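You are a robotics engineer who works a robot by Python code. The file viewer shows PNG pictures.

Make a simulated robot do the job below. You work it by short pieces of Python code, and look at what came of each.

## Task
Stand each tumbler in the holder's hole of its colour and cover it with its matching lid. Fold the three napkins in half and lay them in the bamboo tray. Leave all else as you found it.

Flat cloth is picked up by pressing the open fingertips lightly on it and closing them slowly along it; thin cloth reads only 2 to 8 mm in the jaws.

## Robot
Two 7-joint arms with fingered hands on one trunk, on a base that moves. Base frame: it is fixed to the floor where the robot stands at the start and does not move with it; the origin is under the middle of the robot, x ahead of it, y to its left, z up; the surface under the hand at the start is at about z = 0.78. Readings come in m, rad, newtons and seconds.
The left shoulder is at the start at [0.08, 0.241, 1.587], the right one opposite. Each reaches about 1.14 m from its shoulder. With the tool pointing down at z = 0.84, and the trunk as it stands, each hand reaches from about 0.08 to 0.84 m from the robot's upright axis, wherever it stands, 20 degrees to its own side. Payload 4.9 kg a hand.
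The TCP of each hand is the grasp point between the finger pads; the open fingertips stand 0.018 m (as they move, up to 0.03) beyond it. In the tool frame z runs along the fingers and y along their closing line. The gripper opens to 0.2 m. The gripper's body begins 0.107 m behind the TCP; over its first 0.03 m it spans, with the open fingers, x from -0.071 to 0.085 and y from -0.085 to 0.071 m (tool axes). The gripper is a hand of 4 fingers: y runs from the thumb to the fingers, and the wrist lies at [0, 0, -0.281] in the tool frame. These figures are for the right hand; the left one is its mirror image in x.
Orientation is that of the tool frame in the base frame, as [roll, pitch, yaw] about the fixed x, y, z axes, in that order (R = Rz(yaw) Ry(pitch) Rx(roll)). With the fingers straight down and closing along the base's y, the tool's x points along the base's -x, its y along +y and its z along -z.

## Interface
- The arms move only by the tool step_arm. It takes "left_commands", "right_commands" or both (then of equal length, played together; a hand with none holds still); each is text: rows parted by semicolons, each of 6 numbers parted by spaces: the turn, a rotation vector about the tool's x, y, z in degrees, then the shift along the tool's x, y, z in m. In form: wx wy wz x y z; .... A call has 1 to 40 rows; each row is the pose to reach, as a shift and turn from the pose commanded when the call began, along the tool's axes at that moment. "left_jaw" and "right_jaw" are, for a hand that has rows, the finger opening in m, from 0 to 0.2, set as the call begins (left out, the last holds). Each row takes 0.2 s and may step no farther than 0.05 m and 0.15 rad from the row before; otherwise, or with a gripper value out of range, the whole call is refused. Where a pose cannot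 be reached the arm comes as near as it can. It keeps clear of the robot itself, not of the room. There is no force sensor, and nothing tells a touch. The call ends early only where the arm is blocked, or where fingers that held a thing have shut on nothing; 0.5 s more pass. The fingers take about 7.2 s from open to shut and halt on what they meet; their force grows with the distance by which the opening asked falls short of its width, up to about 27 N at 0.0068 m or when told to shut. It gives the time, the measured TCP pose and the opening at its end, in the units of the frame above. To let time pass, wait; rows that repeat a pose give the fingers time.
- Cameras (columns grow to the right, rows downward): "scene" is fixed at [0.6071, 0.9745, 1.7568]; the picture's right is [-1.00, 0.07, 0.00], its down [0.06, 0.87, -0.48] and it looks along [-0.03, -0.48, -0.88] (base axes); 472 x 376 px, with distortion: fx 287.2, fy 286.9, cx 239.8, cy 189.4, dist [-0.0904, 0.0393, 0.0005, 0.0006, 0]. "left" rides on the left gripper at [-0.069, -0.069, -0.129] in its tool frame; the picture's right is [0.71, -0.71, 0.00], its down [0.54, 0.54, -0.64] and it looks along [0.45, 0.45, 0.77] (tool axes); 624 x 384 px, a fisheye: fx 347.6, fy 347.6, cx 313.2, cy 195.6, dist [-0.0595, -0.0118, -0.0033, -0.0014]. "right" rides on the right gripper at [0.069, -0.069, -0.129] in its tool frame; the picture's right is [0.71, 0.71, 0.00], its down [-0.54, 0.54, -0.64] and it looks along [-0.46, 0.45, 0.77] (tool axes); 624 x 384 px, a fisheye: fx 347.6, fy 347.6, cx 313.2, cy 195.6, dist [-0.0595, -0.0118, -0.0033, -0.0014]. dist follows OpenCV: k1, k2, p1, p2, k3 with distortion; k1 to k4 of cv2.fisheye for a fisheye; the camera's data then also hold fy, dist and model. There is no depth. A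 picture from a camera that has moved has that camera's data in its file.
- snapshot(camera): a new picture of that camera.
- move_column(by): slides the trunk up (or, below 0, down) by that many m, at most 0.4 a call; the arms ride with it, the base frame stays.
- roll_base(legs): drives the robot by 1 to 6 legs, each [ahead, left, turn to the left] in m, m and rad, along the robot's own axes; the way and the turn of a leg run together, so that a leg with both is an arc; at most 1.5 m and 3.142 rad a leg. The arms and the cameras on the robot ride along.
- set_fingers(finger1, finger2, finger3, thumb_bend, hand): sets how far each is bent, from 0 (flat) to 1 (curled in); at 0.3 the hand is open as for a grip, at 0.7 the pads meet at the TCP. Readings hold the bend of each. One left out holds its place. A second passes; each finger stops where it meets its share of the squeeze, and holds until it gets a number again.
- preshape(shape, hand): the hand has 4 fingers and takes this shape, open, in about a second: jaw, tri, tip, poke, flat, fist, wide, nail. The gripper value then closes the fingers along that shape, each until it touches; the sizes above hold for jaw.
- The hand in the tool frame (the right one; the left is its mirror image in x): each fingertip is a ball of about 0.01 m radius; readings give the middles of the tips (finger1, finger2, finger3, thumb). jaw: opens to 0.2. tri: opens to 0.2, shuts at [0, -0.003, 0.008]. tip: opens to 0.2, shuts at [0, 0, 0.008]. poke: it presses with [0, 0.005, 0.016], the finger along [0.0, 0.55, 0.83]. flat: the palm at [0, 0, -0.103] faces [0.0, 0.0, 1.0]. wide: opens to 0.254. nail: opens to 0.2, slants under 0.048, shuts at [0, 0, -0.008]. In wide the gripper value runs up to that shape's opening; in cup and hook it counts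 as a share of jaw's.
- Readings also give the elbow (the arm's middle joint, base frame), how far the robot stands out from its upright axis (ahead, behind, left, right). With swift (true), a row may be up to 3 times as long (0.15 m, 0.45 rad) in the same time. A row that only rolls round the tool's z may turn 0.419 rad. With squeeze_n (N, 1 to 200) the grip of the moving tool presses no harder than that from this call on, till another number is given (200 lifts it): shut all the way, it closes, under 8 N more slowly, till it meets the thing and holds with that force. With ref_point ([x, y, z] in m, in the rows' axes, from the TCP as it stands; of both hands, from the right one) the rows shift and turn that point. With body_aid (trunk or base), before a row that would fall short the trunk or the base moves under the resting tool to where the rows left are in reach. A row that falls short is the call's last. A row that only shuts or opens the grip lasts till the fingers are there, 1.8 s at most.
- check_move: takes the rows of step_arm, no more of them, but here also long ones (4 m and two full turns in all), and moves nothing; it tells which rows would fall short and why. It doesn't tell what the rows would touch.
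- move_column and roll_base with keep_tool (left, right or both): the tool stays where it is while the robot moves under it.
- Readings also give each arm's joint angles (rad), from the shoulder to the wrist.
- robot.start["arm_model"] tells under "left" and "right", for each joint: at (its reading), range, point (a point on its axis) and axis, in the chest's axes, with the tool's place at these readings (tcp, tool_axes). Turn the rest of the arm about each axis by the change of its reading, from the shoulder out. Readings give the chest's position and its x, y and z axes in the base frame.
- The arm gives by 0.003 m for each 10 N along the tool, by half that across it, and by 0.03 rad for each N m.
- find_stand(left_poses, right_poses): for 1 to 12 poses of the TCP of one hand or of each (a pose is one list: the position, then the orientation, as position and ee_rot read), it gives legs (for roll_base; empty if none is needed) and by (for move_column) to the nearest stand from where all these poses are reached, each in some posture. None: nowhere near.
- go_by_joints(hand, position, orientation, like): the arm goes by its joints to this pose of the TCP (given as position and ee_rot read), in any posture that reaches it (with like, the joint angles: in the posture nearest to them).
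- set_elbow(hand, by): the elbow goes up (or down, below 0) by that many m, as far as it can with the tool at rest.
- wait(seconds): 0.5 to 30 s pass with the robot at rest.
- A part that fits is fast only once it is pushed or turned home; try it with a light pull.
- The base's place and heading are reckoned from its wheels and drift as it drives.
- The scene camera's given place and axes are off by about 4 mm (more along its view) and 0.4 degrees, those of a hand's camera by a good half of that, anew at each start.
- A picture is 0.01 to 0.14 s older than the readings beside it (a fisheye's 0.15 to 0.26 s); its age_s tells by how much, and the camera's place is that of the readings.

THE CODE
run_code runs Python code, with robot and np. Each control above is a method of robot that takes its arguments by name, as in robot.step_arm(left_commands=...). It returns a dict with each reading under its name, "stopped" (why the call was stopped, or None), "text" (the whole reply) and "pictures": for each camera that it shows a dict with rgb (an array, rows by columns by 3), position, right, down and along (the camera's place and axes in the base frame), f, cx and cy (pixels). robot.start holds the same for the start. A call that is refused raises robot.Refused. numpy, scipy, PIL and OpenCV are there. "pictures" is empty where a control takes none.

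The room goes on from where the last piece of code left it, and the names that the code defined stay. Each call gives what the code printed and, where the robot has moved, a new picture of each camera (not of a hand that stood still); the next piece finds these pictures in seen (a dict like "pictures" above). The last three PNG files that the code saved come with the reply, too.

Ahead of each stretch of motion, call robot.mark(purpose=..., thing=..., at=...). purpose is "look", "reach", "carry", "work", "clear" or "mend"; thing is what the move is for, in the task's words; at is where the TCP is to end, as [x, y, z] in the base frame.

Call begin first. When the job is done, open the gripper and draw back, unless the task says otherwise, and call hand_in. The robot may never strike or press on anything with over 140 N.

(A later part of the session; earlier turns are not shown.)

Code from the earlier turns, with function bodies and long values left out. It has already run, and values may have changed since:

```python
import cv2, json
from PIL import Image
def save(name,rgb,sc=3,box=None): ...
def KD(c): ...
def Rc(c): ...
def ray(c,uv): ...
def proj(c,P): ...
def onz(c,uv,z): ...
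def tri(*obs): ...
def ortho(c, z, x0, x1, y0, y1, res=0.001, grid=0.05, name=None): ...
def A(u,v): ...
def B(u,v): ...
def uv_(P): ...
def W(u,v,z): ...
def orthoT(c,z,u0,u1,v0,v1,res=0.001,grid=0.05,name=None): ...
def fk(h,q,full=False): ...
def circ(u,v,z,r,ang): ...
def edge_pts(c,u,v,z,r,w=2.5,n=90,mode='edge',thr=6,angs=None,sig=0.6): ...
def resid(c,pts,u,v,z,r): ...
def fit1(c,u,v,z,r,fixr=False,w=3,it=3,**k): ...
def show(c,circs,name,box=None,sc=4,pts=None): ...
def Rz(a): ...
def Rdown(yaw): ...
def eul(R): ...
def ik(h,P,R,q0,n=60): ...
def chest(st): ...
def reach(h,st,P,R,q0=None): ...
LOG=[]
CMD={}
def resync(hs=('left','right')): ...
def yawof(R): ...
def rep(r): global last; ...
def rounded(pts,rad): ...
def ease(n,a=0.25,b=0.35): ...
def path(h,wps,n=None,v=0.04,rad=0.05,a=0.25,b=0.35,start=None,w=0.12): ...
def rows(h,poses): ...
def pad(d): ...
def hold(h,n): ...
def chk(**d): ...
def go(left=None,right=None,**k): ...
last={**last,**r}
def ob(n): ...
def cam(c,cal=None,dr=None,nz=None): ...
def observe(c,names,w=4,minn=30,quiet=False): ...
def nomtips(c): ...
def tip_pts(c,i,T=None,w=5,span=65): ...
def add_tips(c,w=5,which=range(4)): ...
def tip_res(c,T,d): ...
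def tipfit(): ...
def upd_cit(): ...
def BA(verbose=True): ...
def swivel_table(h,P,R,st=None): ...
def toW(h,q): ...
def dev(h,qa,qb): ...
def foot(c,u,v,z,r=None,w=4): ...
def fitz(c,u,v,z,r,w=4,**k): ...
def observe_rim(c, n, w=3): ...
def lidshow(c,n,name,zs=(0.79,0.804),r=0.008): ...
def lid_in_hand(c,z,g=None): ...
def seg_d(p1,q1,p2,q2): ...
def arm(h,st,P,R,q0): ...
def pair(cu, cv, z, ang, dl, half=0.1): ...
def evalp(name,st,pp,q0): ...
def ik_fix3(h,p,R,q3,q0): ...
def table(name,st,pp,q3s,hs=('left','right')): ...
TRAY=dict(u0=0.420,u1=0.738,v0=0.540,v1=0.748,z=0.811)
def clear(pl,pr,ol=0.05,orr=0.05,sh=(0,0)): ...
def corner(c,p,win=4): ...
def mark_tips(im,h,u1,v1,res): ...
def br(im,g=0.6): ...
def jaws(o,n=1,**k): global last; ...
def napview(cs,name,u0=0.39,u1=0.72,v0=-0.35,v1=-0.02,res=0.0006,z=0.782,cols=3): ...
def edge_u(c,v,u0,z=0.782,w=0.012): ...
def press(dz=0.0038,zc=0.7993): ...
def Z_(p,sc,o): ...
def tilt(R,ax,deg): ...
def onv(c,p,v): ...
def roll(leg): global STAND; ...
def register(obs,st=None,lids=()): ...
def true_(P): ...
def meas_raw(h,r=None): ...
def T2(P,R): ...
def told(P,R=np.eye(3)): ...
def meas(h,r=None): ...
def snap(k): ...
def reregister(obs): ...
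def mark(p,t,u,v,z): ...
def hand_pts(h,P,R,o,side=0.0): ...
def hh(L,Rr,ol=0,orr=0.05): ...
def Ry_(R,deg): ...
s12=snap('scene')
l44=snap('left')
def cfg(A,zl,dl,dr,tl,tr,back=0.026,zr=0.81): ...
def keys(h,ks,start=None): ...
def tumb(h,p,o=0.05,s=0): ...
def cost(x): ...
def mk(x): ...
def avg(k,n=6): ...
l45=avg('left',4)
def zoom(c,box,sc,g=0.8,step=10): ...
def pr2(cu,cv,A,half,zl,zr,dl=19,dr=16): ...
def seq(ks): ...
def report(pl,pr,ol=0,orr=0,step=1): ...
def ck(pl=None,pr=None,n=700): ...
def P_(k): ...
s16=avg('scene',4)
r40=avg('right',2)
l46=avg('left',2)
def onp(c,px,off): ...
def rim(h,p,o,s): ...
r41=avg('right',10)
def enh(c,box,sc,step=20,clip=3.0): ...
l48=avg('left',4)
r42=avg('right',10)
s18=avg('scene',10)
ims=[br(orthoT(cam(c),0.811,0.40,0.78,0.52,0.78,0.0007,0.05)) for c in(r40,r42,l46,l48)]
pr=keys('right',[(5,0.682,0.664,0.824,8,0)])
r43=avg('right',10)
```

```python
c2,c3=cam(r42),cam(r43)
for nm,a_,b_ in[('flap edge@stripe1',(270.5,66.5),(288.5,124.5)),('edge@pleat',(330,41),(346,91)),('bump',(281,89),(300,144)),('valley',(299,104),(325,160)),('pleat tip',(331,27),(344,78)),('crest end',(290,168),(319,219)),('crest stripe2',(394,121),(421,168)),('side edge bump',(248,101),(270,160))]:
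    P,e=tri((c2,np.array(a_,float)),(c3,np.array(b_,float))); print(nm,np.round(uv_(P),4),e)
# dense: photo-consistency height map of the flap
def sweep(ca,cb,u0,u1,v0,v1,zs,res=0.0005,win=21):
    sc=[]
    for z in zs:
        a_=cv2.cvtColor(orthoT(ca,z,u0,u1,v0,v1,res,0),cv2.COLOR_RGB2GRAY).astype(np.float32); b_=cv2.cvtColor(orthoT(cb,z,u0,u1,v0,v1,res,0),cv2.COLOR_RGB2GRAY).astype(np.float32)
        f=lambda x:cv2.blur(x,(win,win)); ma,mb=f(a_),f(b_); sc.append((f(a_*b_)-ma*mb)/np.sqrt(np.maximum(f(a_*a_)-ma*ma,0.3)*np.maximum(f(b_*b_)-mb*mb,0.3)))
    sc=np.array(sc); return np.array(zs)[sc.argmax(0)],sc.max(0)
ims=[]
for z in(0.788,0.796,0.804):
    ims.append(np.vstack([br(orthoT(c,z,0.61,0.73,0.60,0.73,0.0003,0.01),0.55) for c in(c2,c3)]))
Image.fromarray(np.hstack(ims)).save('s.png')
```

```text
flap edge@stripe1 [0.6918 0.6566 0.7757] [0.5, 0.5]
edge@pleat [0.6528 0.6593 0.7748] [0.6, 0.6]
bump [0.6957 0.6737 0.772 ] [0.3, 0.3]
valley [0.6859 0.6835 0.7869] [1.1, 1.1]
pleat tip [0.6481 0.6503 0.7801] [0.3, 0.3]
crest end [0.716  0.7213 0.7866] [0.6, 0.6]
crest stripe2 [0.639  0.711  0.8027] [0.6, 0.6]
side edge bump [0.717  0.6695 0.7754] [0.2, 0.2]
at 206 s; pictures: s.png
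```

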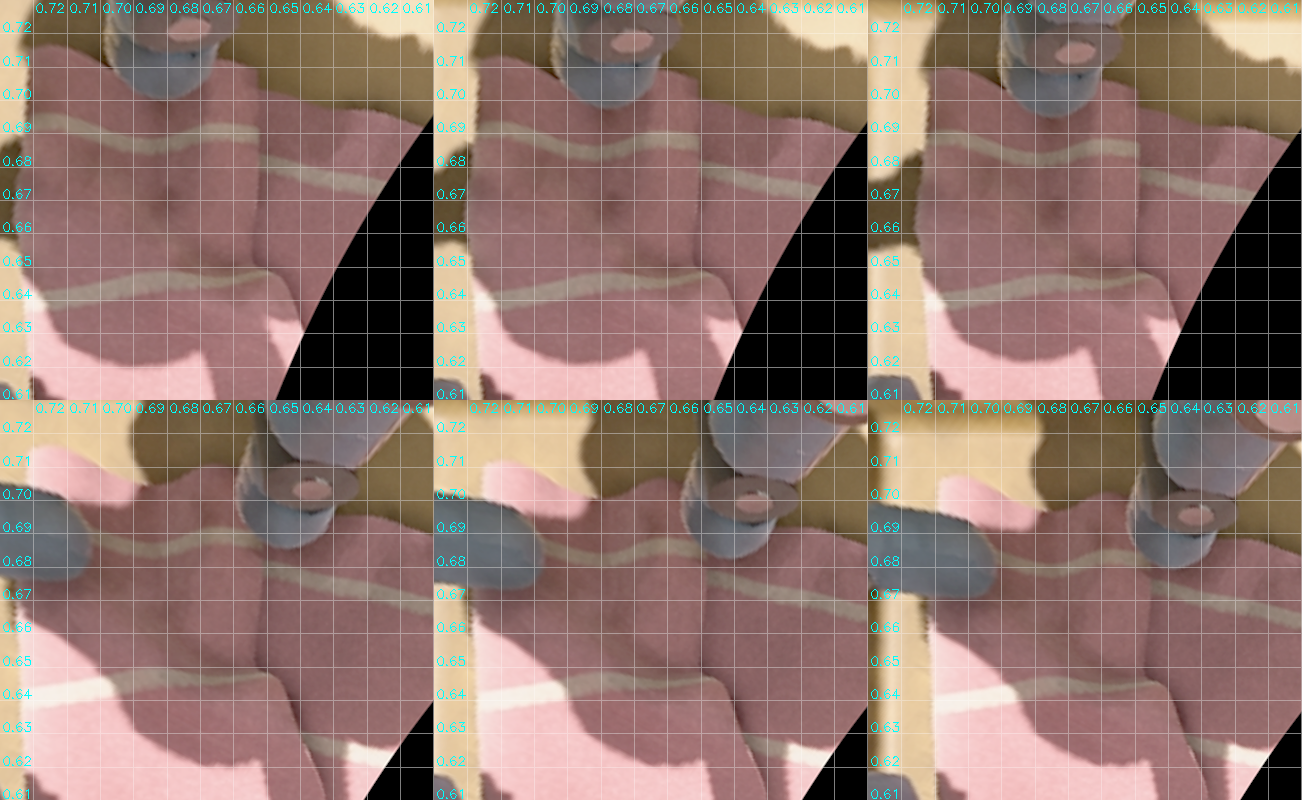

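```python
pr=keys('right',[(5,0.683,0.6635,0.8057,6,0)])
r=go(right=pr,right_jaw=0.031)
print(last['right_fingertips'],last['right_bend'])
r44=avg('right',8)
Image.fromarray(enh(r44,(200,60,480,280),5,clip=2)).save('r.png')
```

```text
t 208.0 stopped: None | base [0.071, 0.0987, 1.276] chest z 1.4804
  left [0.4931 0.6994 0.8264] err [-0.   0.4  0.4] yaw 6.7 z-ax [-0.002  0.    -1.   ] open 0.0 elbow [0.12 0.62 1.25] q [0.197, 1.031, -1.607, 1.025, 1.11, -1.271, 1.587]
  right [0.6833 0.6634 0.8084] err [ 0.3 -0.1  2.7] yaw 6.2 z-ax [ 0.004  0.004 -1.   ] open 0.0313 elbow [0.64 0.28 1.28] q [0.37, 1.133, -1.799, 0.831, 1.367, -1.108, -0.108]
[[0.139, 0.0004, -0.0067], [0.0007, 0.0145, 0.0031], [-0.1399, -0.0001, -0.0077], [-0.0007, -0.0189, 0.0047]] [0.0, 0.7, 0.0, 0.64]
at 208 s; pictures: scene, right, r.png
```

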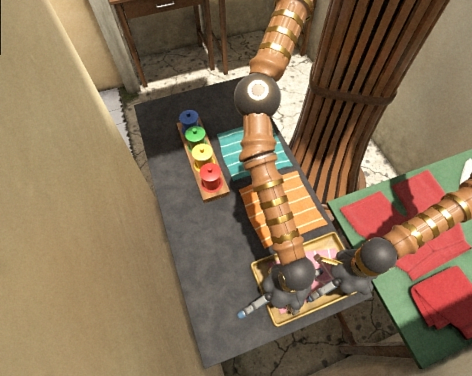

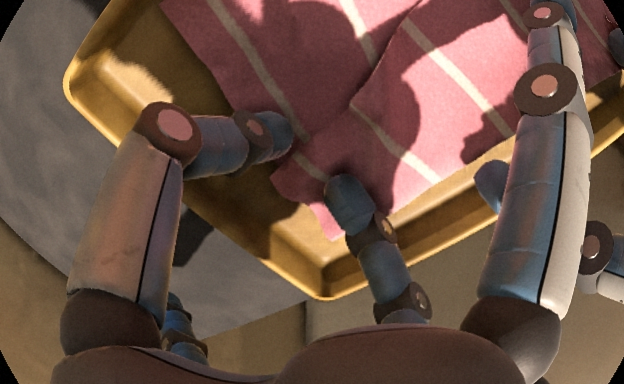

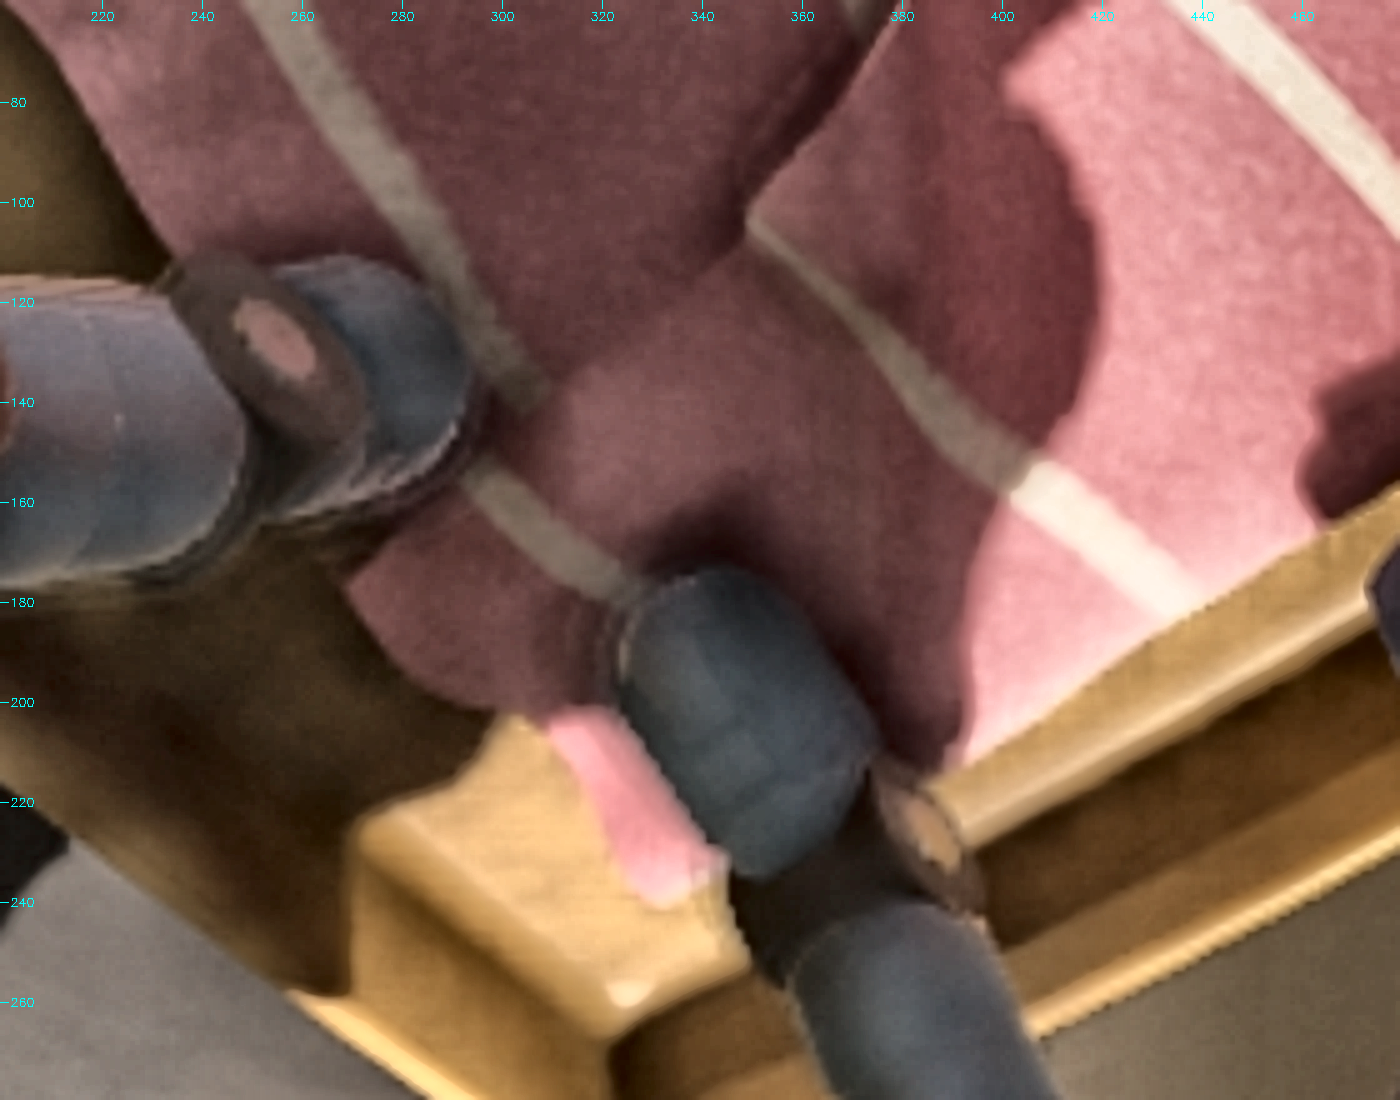

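```python
x=robot.snapshot(camera='right'); print({k:v for k,v in x.items() if k not in('pictures',)})
r45=avg('right',6)
Image.fromarray(enh(r45,(200,60,480,280),5,clip=2)).save('r.png')
```

```text
{'stopped': None, 'text': 'taken', 'taken': ''}
at 208 s; pictures: r.png
```

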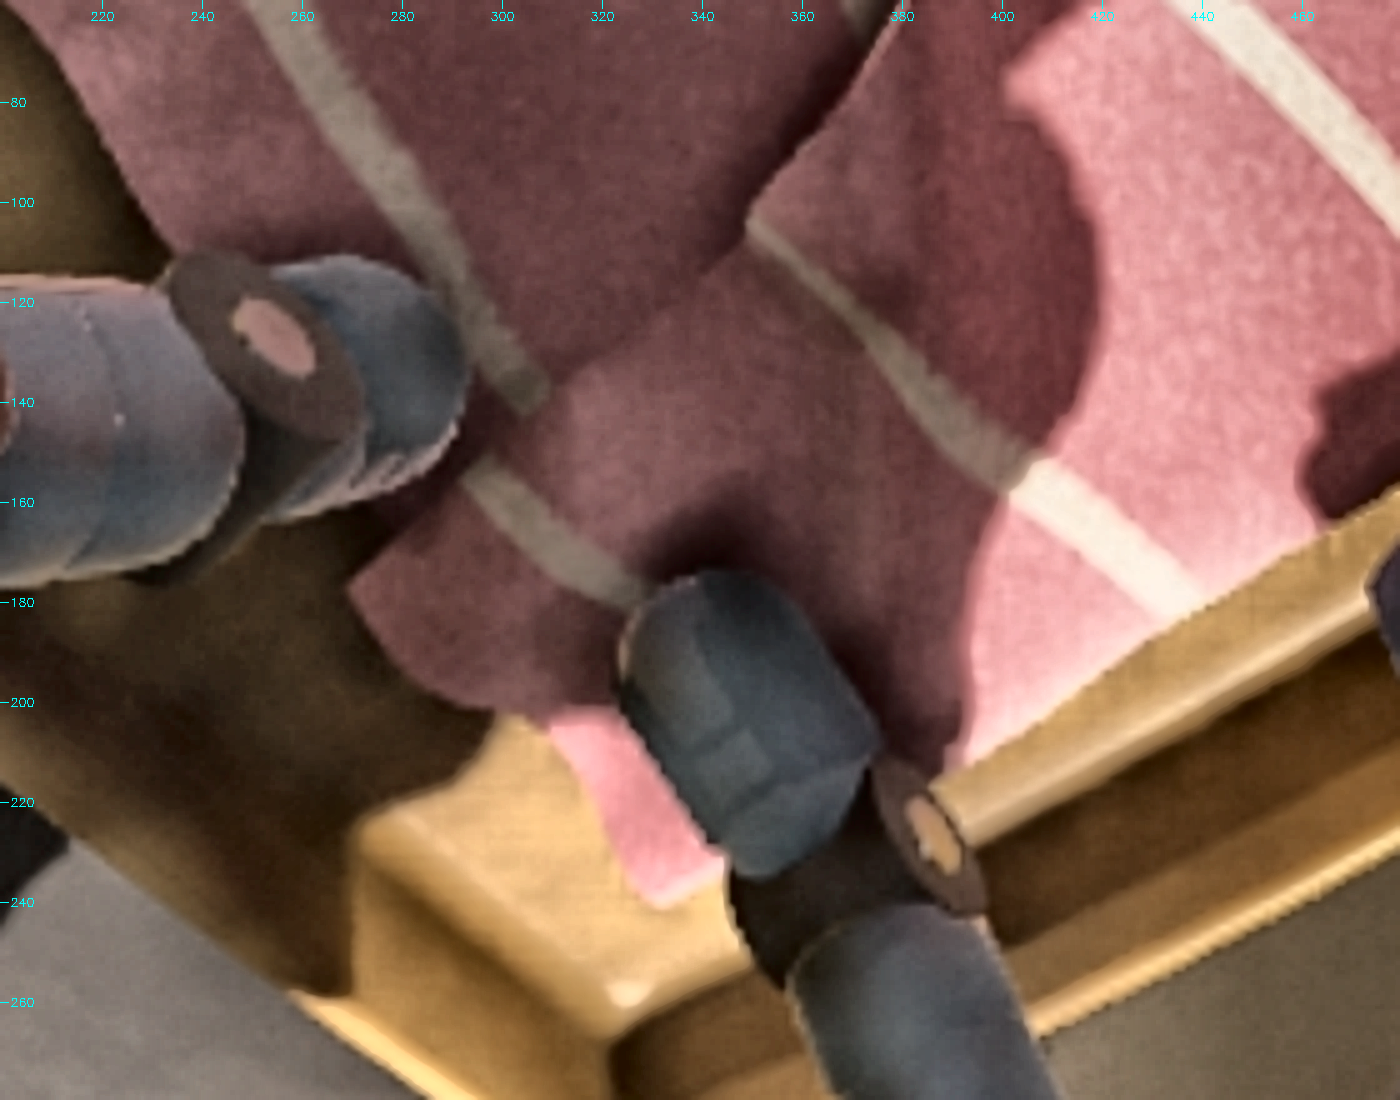

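```python
def prof(c,z,u0,u1,v0,v1):
    im=orthoT(cam(c),z,u0,u1,v0,v1,0.0005,0).astype(float); p=(im[...,2]/im.sum(2)).mean(0); from scipy.ndimage import gaussian_filter1d as g
    p=g(p,4)-g(p,40); return (p-p.mean())/p.std()
for nm,a_,b_,box in[('l46-s16',l46,s16,(0.47,0.58,0.58,0.72)),('r40-s16',r40,s16,(0.61,0.67,0.58,0.72)),('l45-s16',l45,s16,(0.45,0.50,0.60,0.71)),('l44-s16',l44,s16,(0.50,0.56,0.60,0.72))]:
    zs=np.arange(0.775,0.805,0.0005); cc=[(prof(a_,z,*box)*prof(b_,z,*box)).mean() for z in zs]; print(nm,round(zs[np.argmax(cc)],4),round(max(cc),2))
# reference: orange stripes (0.7817) and rim corners
for nm,a_,b_,box in[('orange l45-s12',l45,s12,(0.47,0.52,0.44,0.495)),('orange r40-s12',r40,s12,(0.63,0.665,0.29,0.42))]:
    zs=np.arange(0.765,0.80,0.0005); cc=[(prof(a_,z,*box)*prof(b_,z,*box)).mean() for z in zs]; print(nm,round(zs[np.argmax(cc)],4),round(max(cc),2))
print(meas_raw('right')[0], LOG[-1]['text'])
```

```text
l46-s16 0.784 0.96
r40-s16 0.785 0.98
l45-s16 0.7835 0.95
l44-s16 0.7835 0.88
orange l45-s12 0.7845 0.8
code111:2: RuntimeWarning: invalid value encountered in divide
  im=orthoT(cam(c),z,u0,u1,v0,v1,0.0005,0).astype(float); p=(im[...,2]/im.sum(2)).mean(0); from scipy.ndimage import gaussian_filter1d as g
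orange r40-s12 0.765 nan
[0.4828 0.8231 0.8084] clock: 208.0
left_position: [0.2898, 0.8077, 0.8264]
left_ee_rot: [-3.142, -0.002, -2.758]
left_opening: 0.0
left_shape: tip
left_bend: [0.27, 0.69, 0.26, 0.7]
left_fingertips: [[-0.1156, -0.0002, 0.0063], [0.0081, 0.0044, 0.0104], [0.116, 0.0003, 0.0061], [0.0001, -0.0085, 0.01]]
left_joint angles: [0.197, 1.031, -1.607, 1.025, 1.11, -1.271, 1.587]
left_elbow: [-0.062, 0.627, 1.25]
right_position: [0.4828, 0.8231, 0.8084]
right_ee_rot: [3.138, 0.004, -2.766]
right_opening: 0.0313
right_shape: tip
right_bend: [0.0, 0.7, 0.0, 0.64]
right_fingertips: [[0.139, 0.0004, -0.0067], [0.0007, 0.0145, 0.0031], [-0.1399, -0.0001, -0.0077], [-0.0007, -0.0189, 0.0047]]
right_joint angles: [0.37, 1.133, -1.799, 0.831, 1.367, -1.108, -0.108]
right_elbow: [0.537, 0.45, 1.282]
right joints allow a turn about the tool's z of: [3.142, -2.793]
trunk travel left (down, up): [-0.499, 0.341]
robot x, y, heading: [0.071, 0.0987, 1.276]
stands out: [0.91, 0.3, 0.36, 0.43]
chest position: [0.0712, 0.1109, 1.4804]
chest axes: [[0.2888, 0.9574, -0.0058], [-0.9574, 0.2888, 0.0007], [0.0023, 0.0054, 1.0]]
at 208 s; pictures: none, as the robot has not moved
```

```python
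u0,v0,z0=uv_(CMD['right'][0])
pr=keys('right',[(2,u0,v0-0.001,z0-0.0037,6,0)])
r=go(right=pr)
print(last['right_fingertips'],last['right_bend'])
_=snap('right'); r46=avg('right',6)
Image.fromarray(enh(r46,(200,60,480,280),5,clip=2)).save('r.png')
```

```text
t 209.3 stopped: None | base [0.071, 0.0987, 1.276] chest z 1.4805
  left [0.4928 0.6995 0.8265] err [-0.3  0.5  0.5] yaw 6.8 z-ax [-0.002 -0.001 -1.   ] open 0.0 elbow [0.12 0.62 1.25] q [0.197, 1.031, -1.607, 1.025, 1.11, -1.271, 1.587]
  right [0.6833 0.6633 0.8057] err [0.3 0.8 3.7] yaw 6.2 z-ax [ 0.002  0.007 -1.   ] open 0.0318 elbow [0.64 0.28 1.28] q [0.368, 1.127, -1.798, 0.824, 1.365, -1.103, -0.113]
[[0.1433, -0.0001, -0.0104], [-0.001, 0.0255, 0.0075], [-0.1409, -0.0005, -0.0082], [0.0005, -0.025, 0.0083]] [0.0, 0.64, 0.0, 0.63]
at 209 s; pictures: scene, r.png
```

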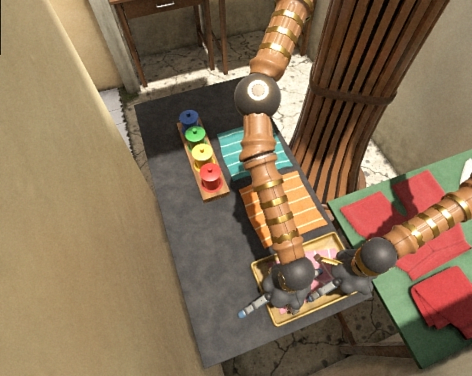

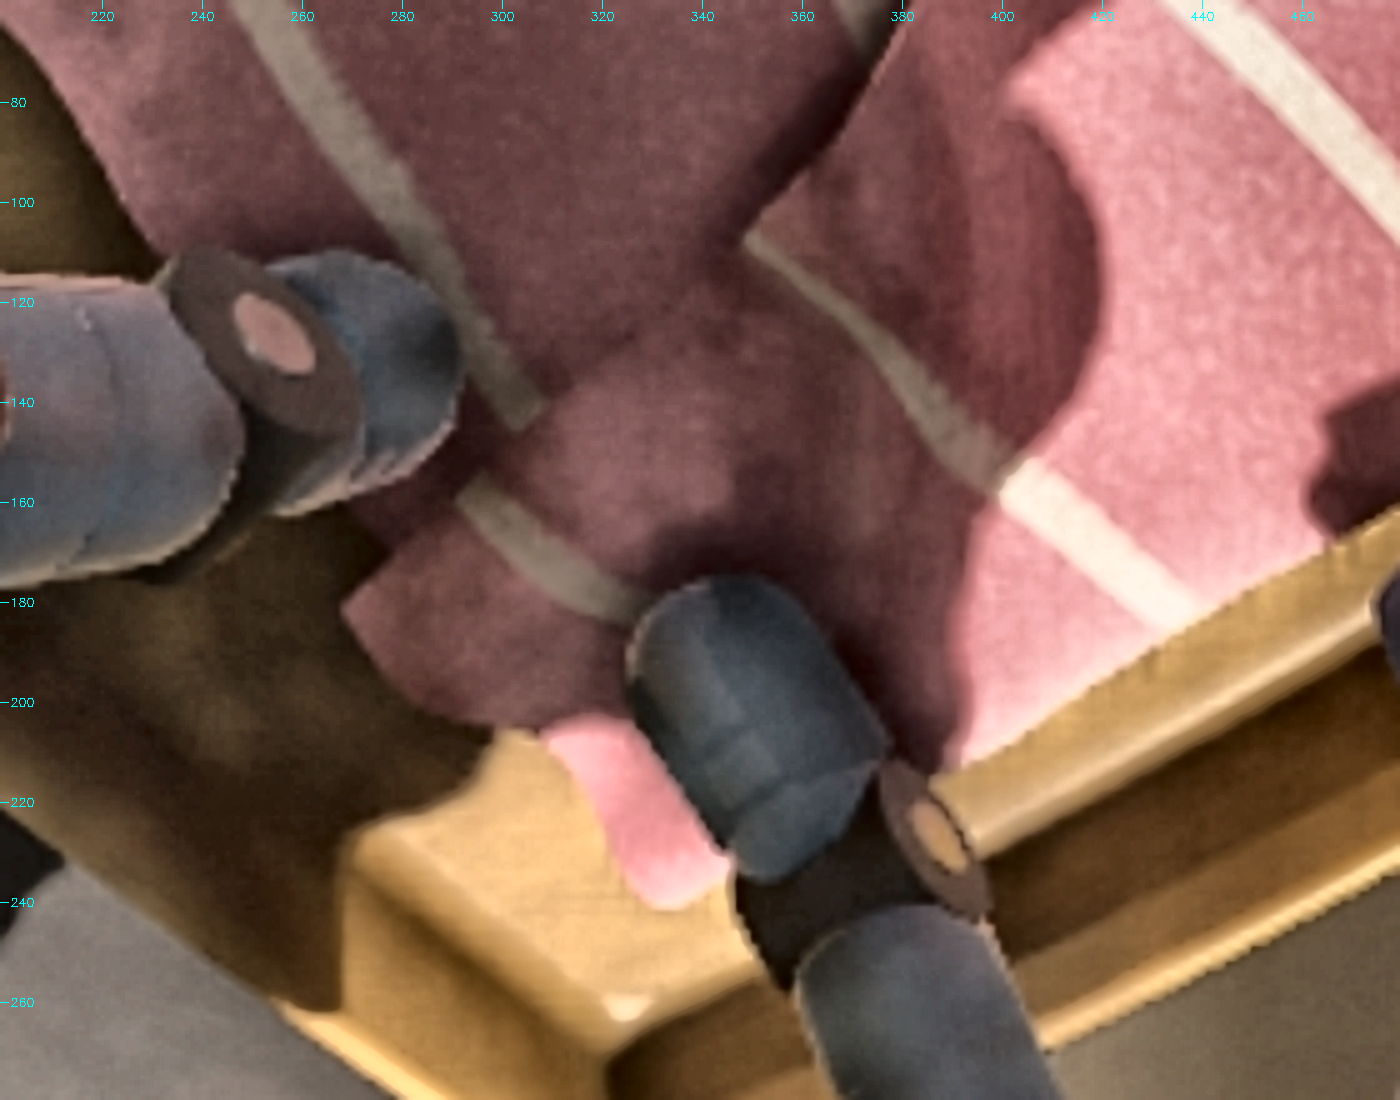

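```python
u0,v0,z0=uv_(CMD['right'][0])
pr=keys('right',[(2,u0,v0+0.001,z0+0.0009,6,0),(7,u0,v0+0.004,z0+0.0022,6,0)])
r=go(right=pr,right_jaw=0.0,squeeze_n=8)
print(last['right_fingertips'],last['right_bend'])
_=snap('right'); r47=avg('right',6)
Image.fromarray(enh(r47,(200,60,480,280),5,clip=2)).save('r.png')
```

```text
t 212.8 stopped: None | base [0.071, 0.0987, 1.276] chest z 1.4804
  left [0.4931 0.6993 0.8265] err [-0.   0.3  0.5] yaw 6.7 z-ax [-0.002 -0.001 -1.   ] open 0.0 elbow [0.12 0.62 1.25] q [0.197, 1.033, -1.607, 1.025, 1.11, -1.271, 1.587]
  right [0.6828 0.6665 0.8075] err [-0.2  0.   3.3] yaw 6.2 z-ax [ 0.004  0.004 -1.   ] open 0.0 elbow [0.64 0.28 1.28] q [0.356, 1.129, -1.791, 0.81, 1.368, -1.11, -0.119]
[[0.123, 0.0002, 0.0046], [-0.0007, 0.0094, 0.0092], [-0.1239, 0.0, 0.004], [0.0006, -0.0103, 0.0094]] [0.21, 0.7, 0.19, 0.7]
at 213 s; pictures: scene, right, r.png
```

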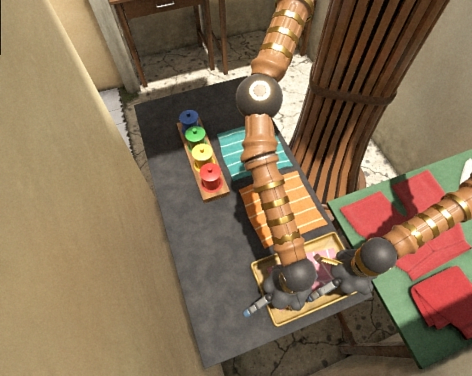

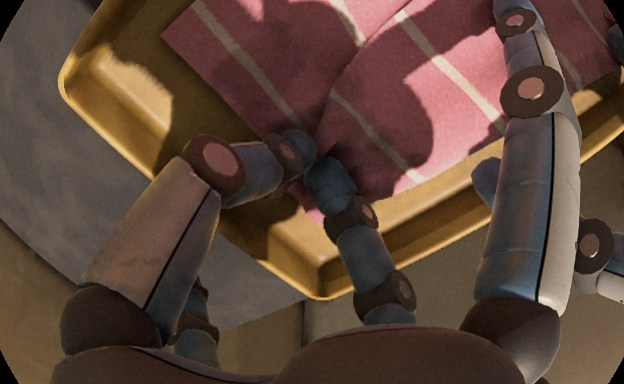

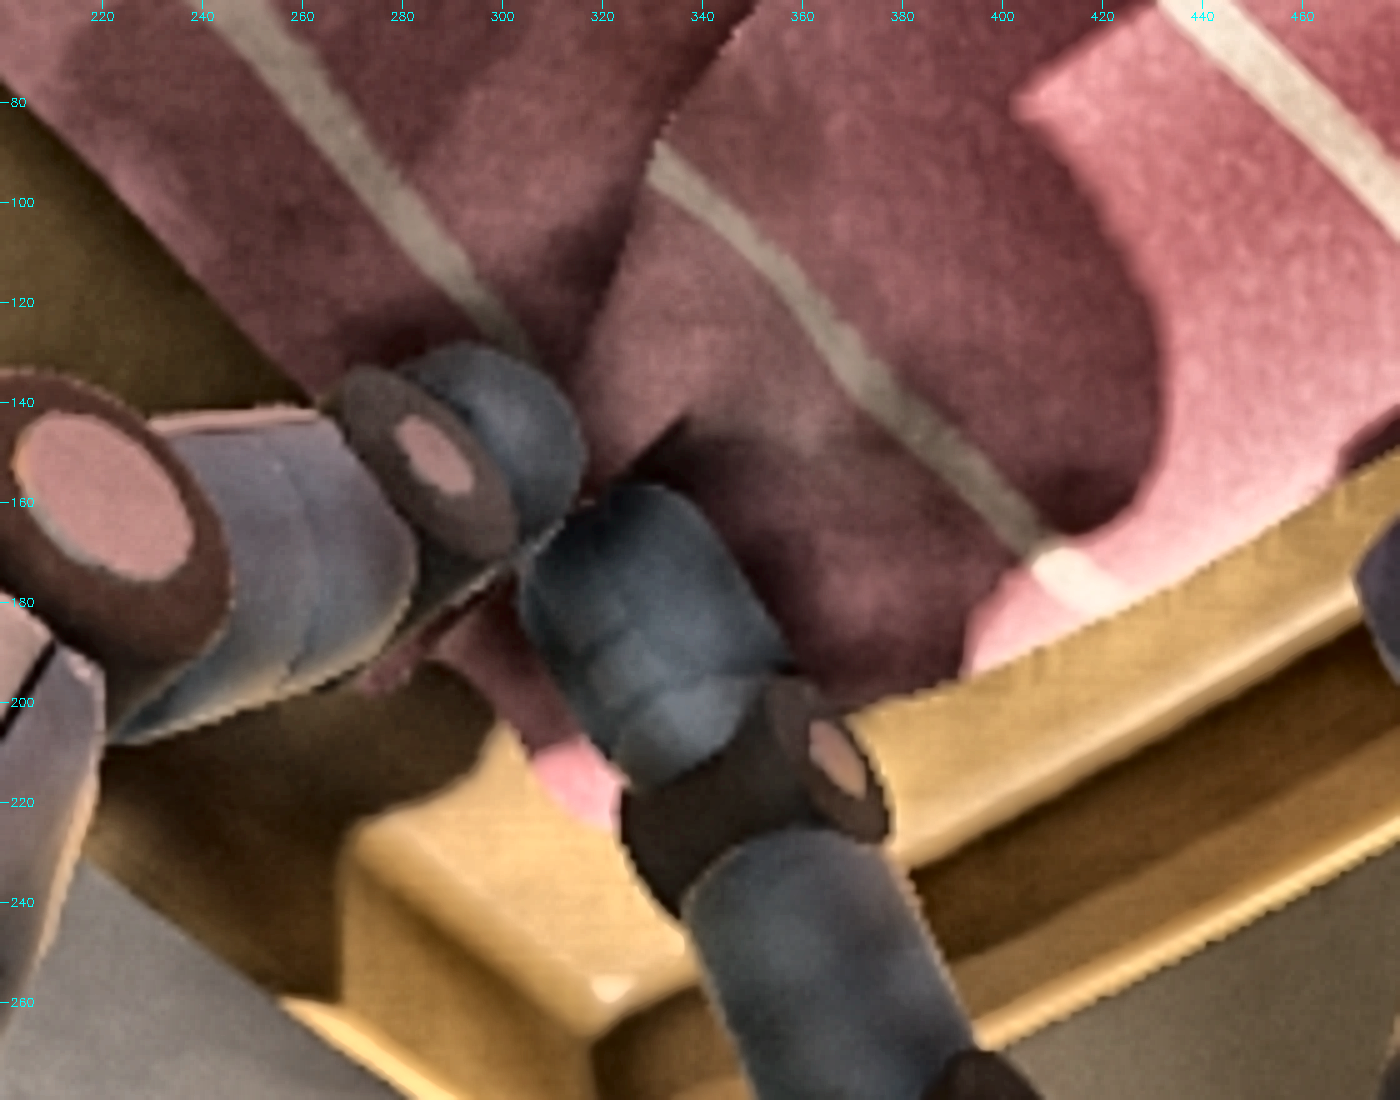

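```python
u0,v0,z0=uv_(CMD['right'][0])
pr=keys('right',[(6,u0-0.002,v0-0.022,z0+0.032,4,0)])
print([round(hh(CMD['left'],p,0,0.0),3) for p in pr])
r=go(right=pr)
print(last['right_fingertips'],last['right_bend'])
_=snap('right'); r48=avg('right',6); l49=avg('left',3)
Image.fromarray(enh(r48,(160,0,520,260),4,clip=2)).save('r.png'); save('l.png',br(l49['rgb'],0.7),2)
```

```text
[np.float64(0.022), np.float64(0.017), np.float64(0.011), np.float64(0.004), np.float64(-0.0), np.float64(-0.001)]
t 214.8 stopped: None | base [0.071, 0.0987, 1.276] chest z 1.48
  left [0.4932 0.6993 0.8264] err [0.  0.3 0.4] yaw 6.7 z-ax [-0.002 -0.001 -1.   ] open 0.0 elbow [0.12 0.62 1.25] q [0.197, 1.042, -1.625, 1.026, 1.126, -1.262, 1.592]
  right [0.6808 0.6443 0.8385] err [-0.2 -0.2  2.3] yaw 3.9 z-ax [ 0.005  0.007 -1.   ] open 0.0 elbow [0.68 0.25 1.3 ] q [0.473, 1.183, -1.845, 1.03, 1.346, -1.14, 0.033]
[[0.1155, -0.0006, 0.0067], [-0.0007, 0.0094, 0.0092], [-0.1239, 0.0, 0.004], [0.0006, -0.0103, 0.0094]] [0.26, 0.7, 0.19, 0.7]
at 215 s; pictures: scene, right, r.png, l.png
```

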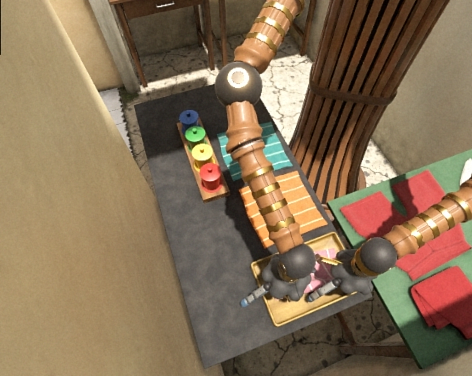

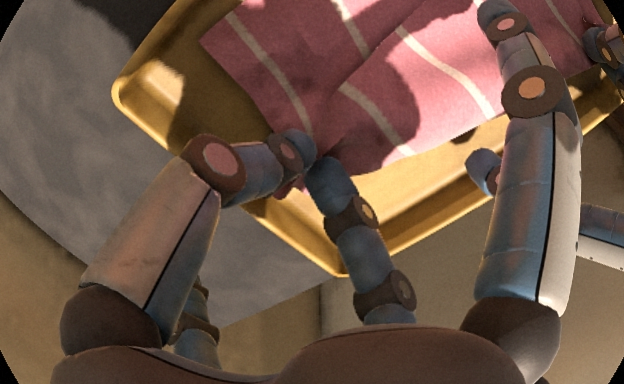

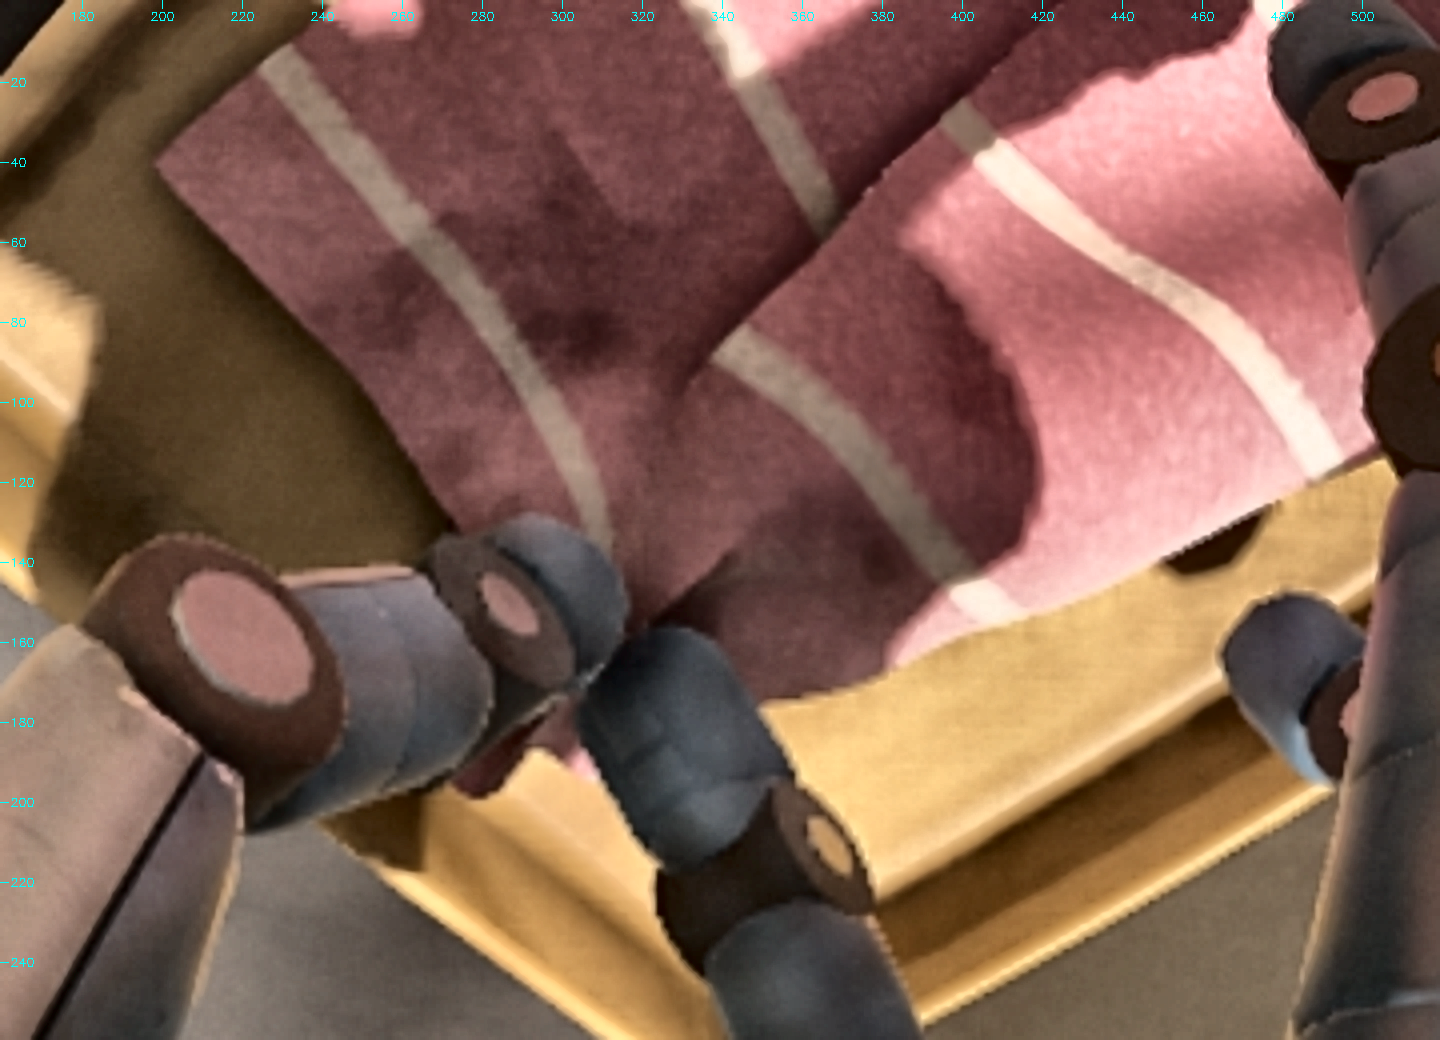

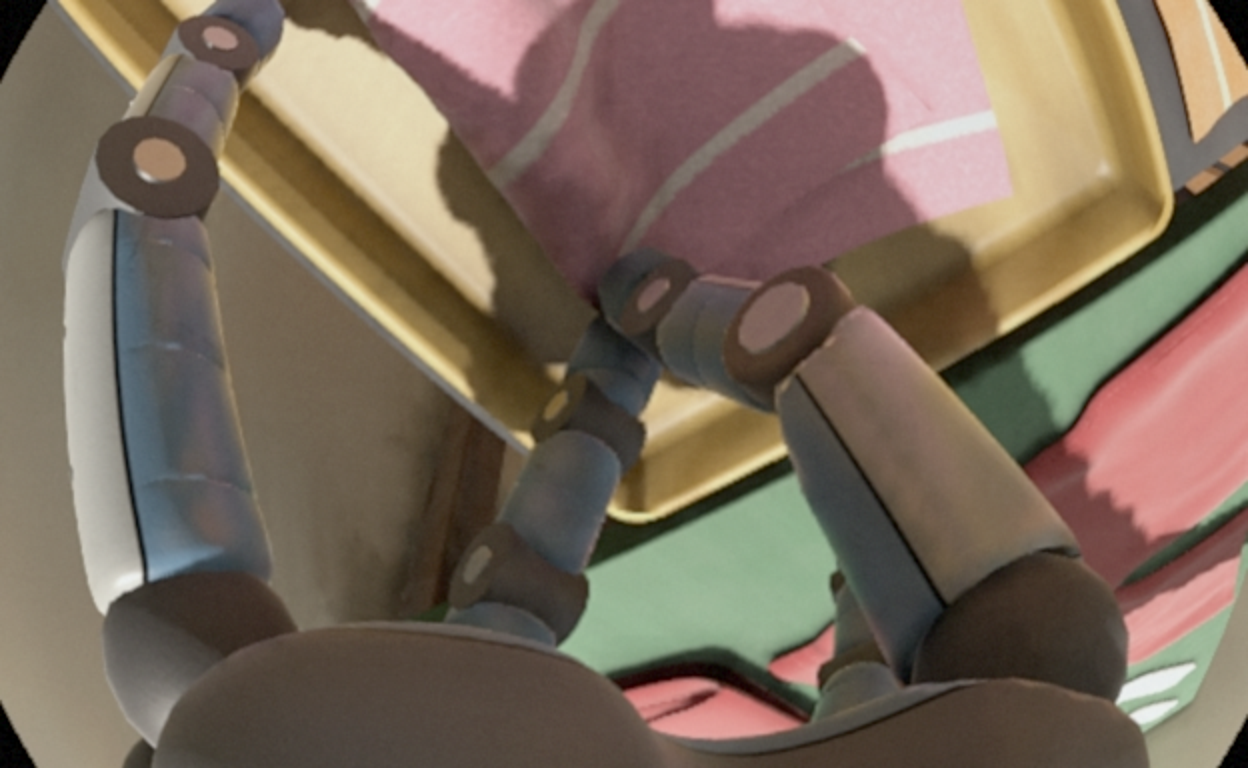

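```python
s19=avg('scene',6)
napview([l49,r48,s19],'s.png',0.41,0.76,0.52,0.76,0.0005,0.787)
for half in(0.1,):
  for o in(0.045,0.0):
    print('opening',o)
    for dl in(-20,-15,-10,6,10,14):
        print('  dl',dl,['%d:%.3f'%(dr,hh(*[P_(k) for k in pr2(0.5,0.5,0,half,0.9,0.9,dl,dr)],o,o)) for dr in((-20,-15,-10,-5) if dl<0 else(12,16,20,24))])
```

```text
opening 0.045
  dl -20 ['-20:0.019', '-15:0.020', '-10:0.021', '-5:0.013']
  dl -15 ['-20:0.019', '-15:0.024', '-10:0.015', '-5:0.005']
  dl -10 ['-20:0.021', '-15:0.015', '-10:0.007', '-5:-0.003']
  dl 6 ['12:0.004', '16:0.010', '20:0.017', '24:0.024']
  dl 10 ['12:0.010', '16:0.017', '20:0.022', '24:0.021']
  dl 14 ['12:0.017', '16:0.018', '20:0.017', '24:0.017']
opening 0.0
  dl -20 ['-20:0.019', '-15:0.024', '-10:0.022', '-5:0.013']
  dl -15 ['-20:0.019', '-15:0.024', '-10:0.015', '-5:0.005']
  dl -10 ['-20:0.021', '-15:0.015', '-10:0.007', '-5:-0.003']
  dl 6 ['12:0.004', '16:0.010', '20:0.017', '24:0.024']
  dl 10 ['12:0.010', '16:0.017', '20:0.022', '24:0.021']
  dl 14 ['12:0.017', '16:0.018', '20:0.017', '24:0.017']
at 215 s; pictures: s.png
```

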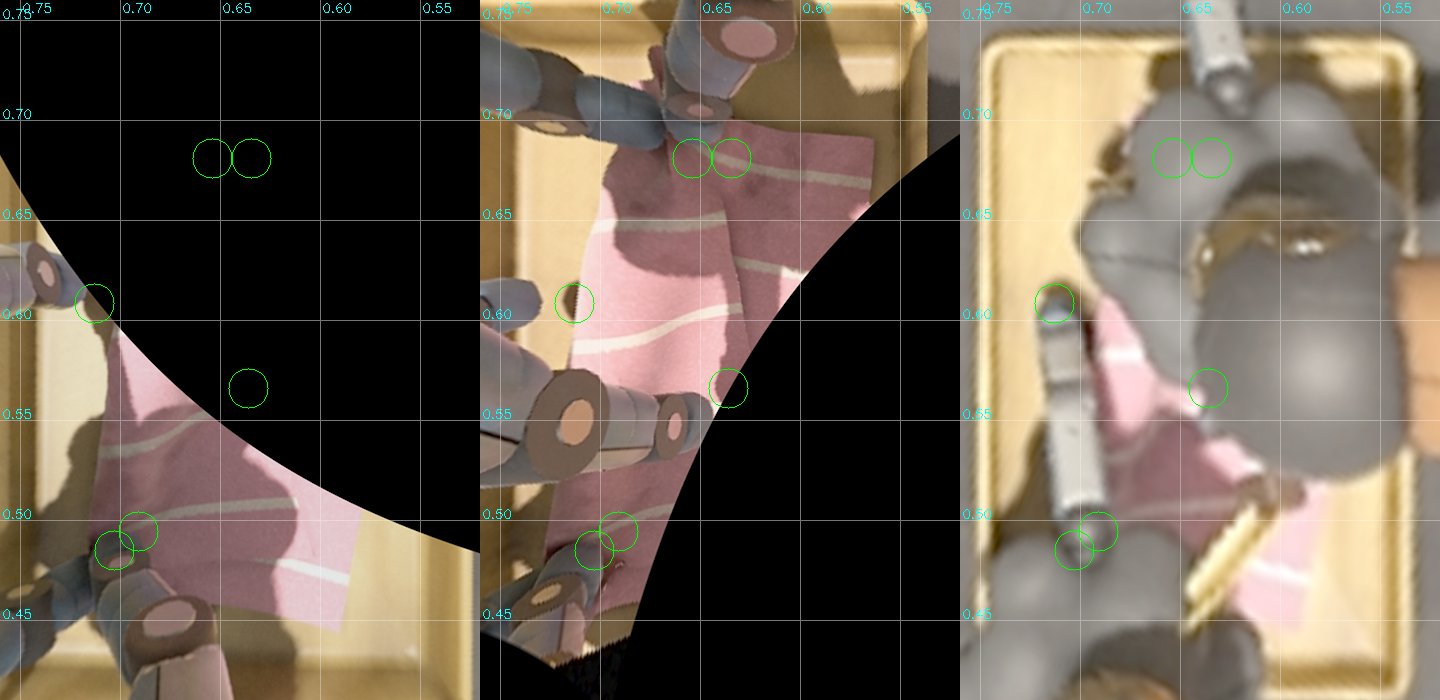

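```python
TRAY.update(u0=0.42,u1=0.744,v0=0.542,v1=0.751)
def audit(pl,pr,o0=(0,0),o1=None,show=False):
    pp=pad({'l':pl or hold('left',1),'r':pr or hold('right',1)}); o1=o1 or o0; out=[]
    for i,(a_,b_) in enumerate(zip(pp['l'],pp['r'])):
        o=[x+np.clip(y-x,-0.0056*(i+2),0.0056*(i+2)) for x,y in zip(o0,o1)]
        A_=[hand_pts('left',*a_,o[0],s) for s in(0,0.26)]; B_=[hand_pts('right',*b_,o[1],s) for s in(0,0.26)]
        sa=(0,1) if min(o0[0],o[0])<0.003 else (0,); sb=(0,1) if min(o0[1],o[1])<0.003 else (0,)
        h_=min((np.linalg.norm(A_[x][0][:,None]-B_[y][0][None],axis=2)-A_[x][1][:,None]-B_[y][1][None]).min() for x in sa for y in sb)
        out.append((h_,min(rim('left',a_,o[0],s*0.26) for s in sa),min(rim('right',b_,o[1],s*0.26) for s in sb),min(tumb('right',b_,o[1]),tumb('left',a_,o[0])),np.linalg.norm(a_[0]-b_[0])))
    out=np.array(out)
    if show: print(np.round(out,3))
    print('min hands %.3f(%d) rimL %.3f(%d) rimR %.3f(%d) tumblers %.3f(%d) | spacing %.3f..%.3f'%(*[x for k in range(4) for x in(out[:,k].min(),out[:,k].argmin()+1)],out[:,4].min(),out[:,4].max()))
    return out[:,:4].min(0)
plA=keys('left',[(5,0.491,0.705,0.83,7,0)]); prA=keys('right',[(5,0.686,0.692,0.828,18,0)])
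audit(plA,prA,show=True)
plB=keys('left',[(2,0.491,0.705,0.831,7,0),(6,0.485,0.697,0.852,8,0),(12,0.462,0.622,0.838,10,0)],plA[-1]); prB=keys('right',[(2,0.686,0.692,0.829,18,0),(6,0.686,0.69,0.85,20,0),(12,0.67,0.622,0.835,21,0)],prA[-1])
audit(plB,prB,(0,0),(0.045,0.045),True)
```

```text
[[0.    0.019 0.044 0.336 0.195]
 [0.004 0.018 0.042 0.347 0.195]
 [0.011 0.016 0.039 0.354 0.194]
 [0.016 0.016 0.031 0.36  0.195]
 [0.016 0.015 0.026 0.362 0.195]]
min hands 0.000(1) rimL 0.015(5) rimR 0.026(5) tumblers 0.336(1) | spacing 0.194..0.195
[[0.016 0.014 0.023 0.363 0.195]
 [0.015 0.012 0.021 0.363 0.195]
 [0.015 0.012 0.022 0.363 0.196]
 [0.016 0.017 0.024 0.363 0.197]
 [0.018 0.023 0.027 0.362 0.199]
 [0.02  0.025 0.028 0.361 0.201]
 [0.023 0.027 0.03  0.356 0.203]
 [0.024 0.035 0.038 0.344 0.205]
 [0.025 0.035 0.038 0.329 0.206]
 [0.025 0.029 0.032 0.315 0.207]
 [0.026 0.024 0.028 0.304 0.208]
 [0.026 0.023 0.023 0.3   0.208]]
min hands 0.015(2) rimL 0.012(2) rimR 0.021(2) tumblers 0.300(12) | spacing 0.195..0.208
at 215 s; pictures: none, as the robot has not moved
```

```python
mark('mend','pink napkin',0.67,0.622,0.835)
r=go(left=plA,right=prA)
plB=keys('left',[(2,0.491,0.705,0.831,7,0),(6,0.485,0.697,0.852,8,0),(12,0.464,0.625,0.842,10,0)]); prB=keys('right',[(2,0.686,0.692,0.829,18,0),(6,0.686,0.69,0.85,20,0),(12,0.672,0.625,0.84,21,0)])
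assert audit(plB,prB,(0,0),(0.045,0.045)).min()>0.01
r=go(left=plB,right=prB,left_jaw=0.045,right_jaw=0.045)
_=snap('right'); r49=avg('right',4); l50=avg('left',4); s20=avg('scene',4)
napview([l50,r49,s20],'s.png',0.41,0.76,0.52,0.76,0.0005,0.787)
save('r.png',br(r49['rgb'],0.7),2); save('l.png',br(l50['rgb'],0.7),2)
```

```text
t 216.3 stopped: None | base [0.071, 0.0987, 1.276] chest z 1.48
  left [0.4911 0.7048 0.83  ] err [ 0.1 -0.2  0. ] yaw 6.7 z-ax [-0.002 -0.001 -1.   ] open 0.0 elbow [0.12 0.62 1.25] q [0.204, 1.045, -1.621, 1.028, 1.127, -1.267, 1.585]
  right [0.6858 0.6928 0.8298] err [-0.2  0.8  1.8] yaw 17.8 z-ax [ 0.001  0.006 -1.   ] open 0.0 elbow [0.63 0.3  1.29] q [0.291, 1.157, -1.763, 0.721, 1.417, -1.129, -0.367]
min hands 0.015(2) rimL 0.012(2) rimR 0.021(2) tumblers 0.302(12) | spacing 0.195..0.208
t 219.9 stopped: None | base [0.071, 0.0987, 1.276] chest z 1.4811
  left [0.4642 0.625  0.8423] err [ 0.2 -0.   0.3] yaw 10.0 z-ax [-0.001  0.004 -1.   ] open 0.0452 elbow [0.08 0.63 1.24] q [0.318, 1.009, -1.695, 1.346, 1.03, -1.346, 1.859]
  right [0.6712 0.6254 0.8417] err [-0.8  0.4  1.7] yaw 21.1 z-ax [ 0.004  0.009 -1.   ] open 0.0456 elbow [0.69 0.23 1.31] q [0.527, 1.197, -1.883, 1.138, 1.325, -1.133, -0.202]
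at 220 s; pictures: scene, right, left, s.png, r.png, l.png
```

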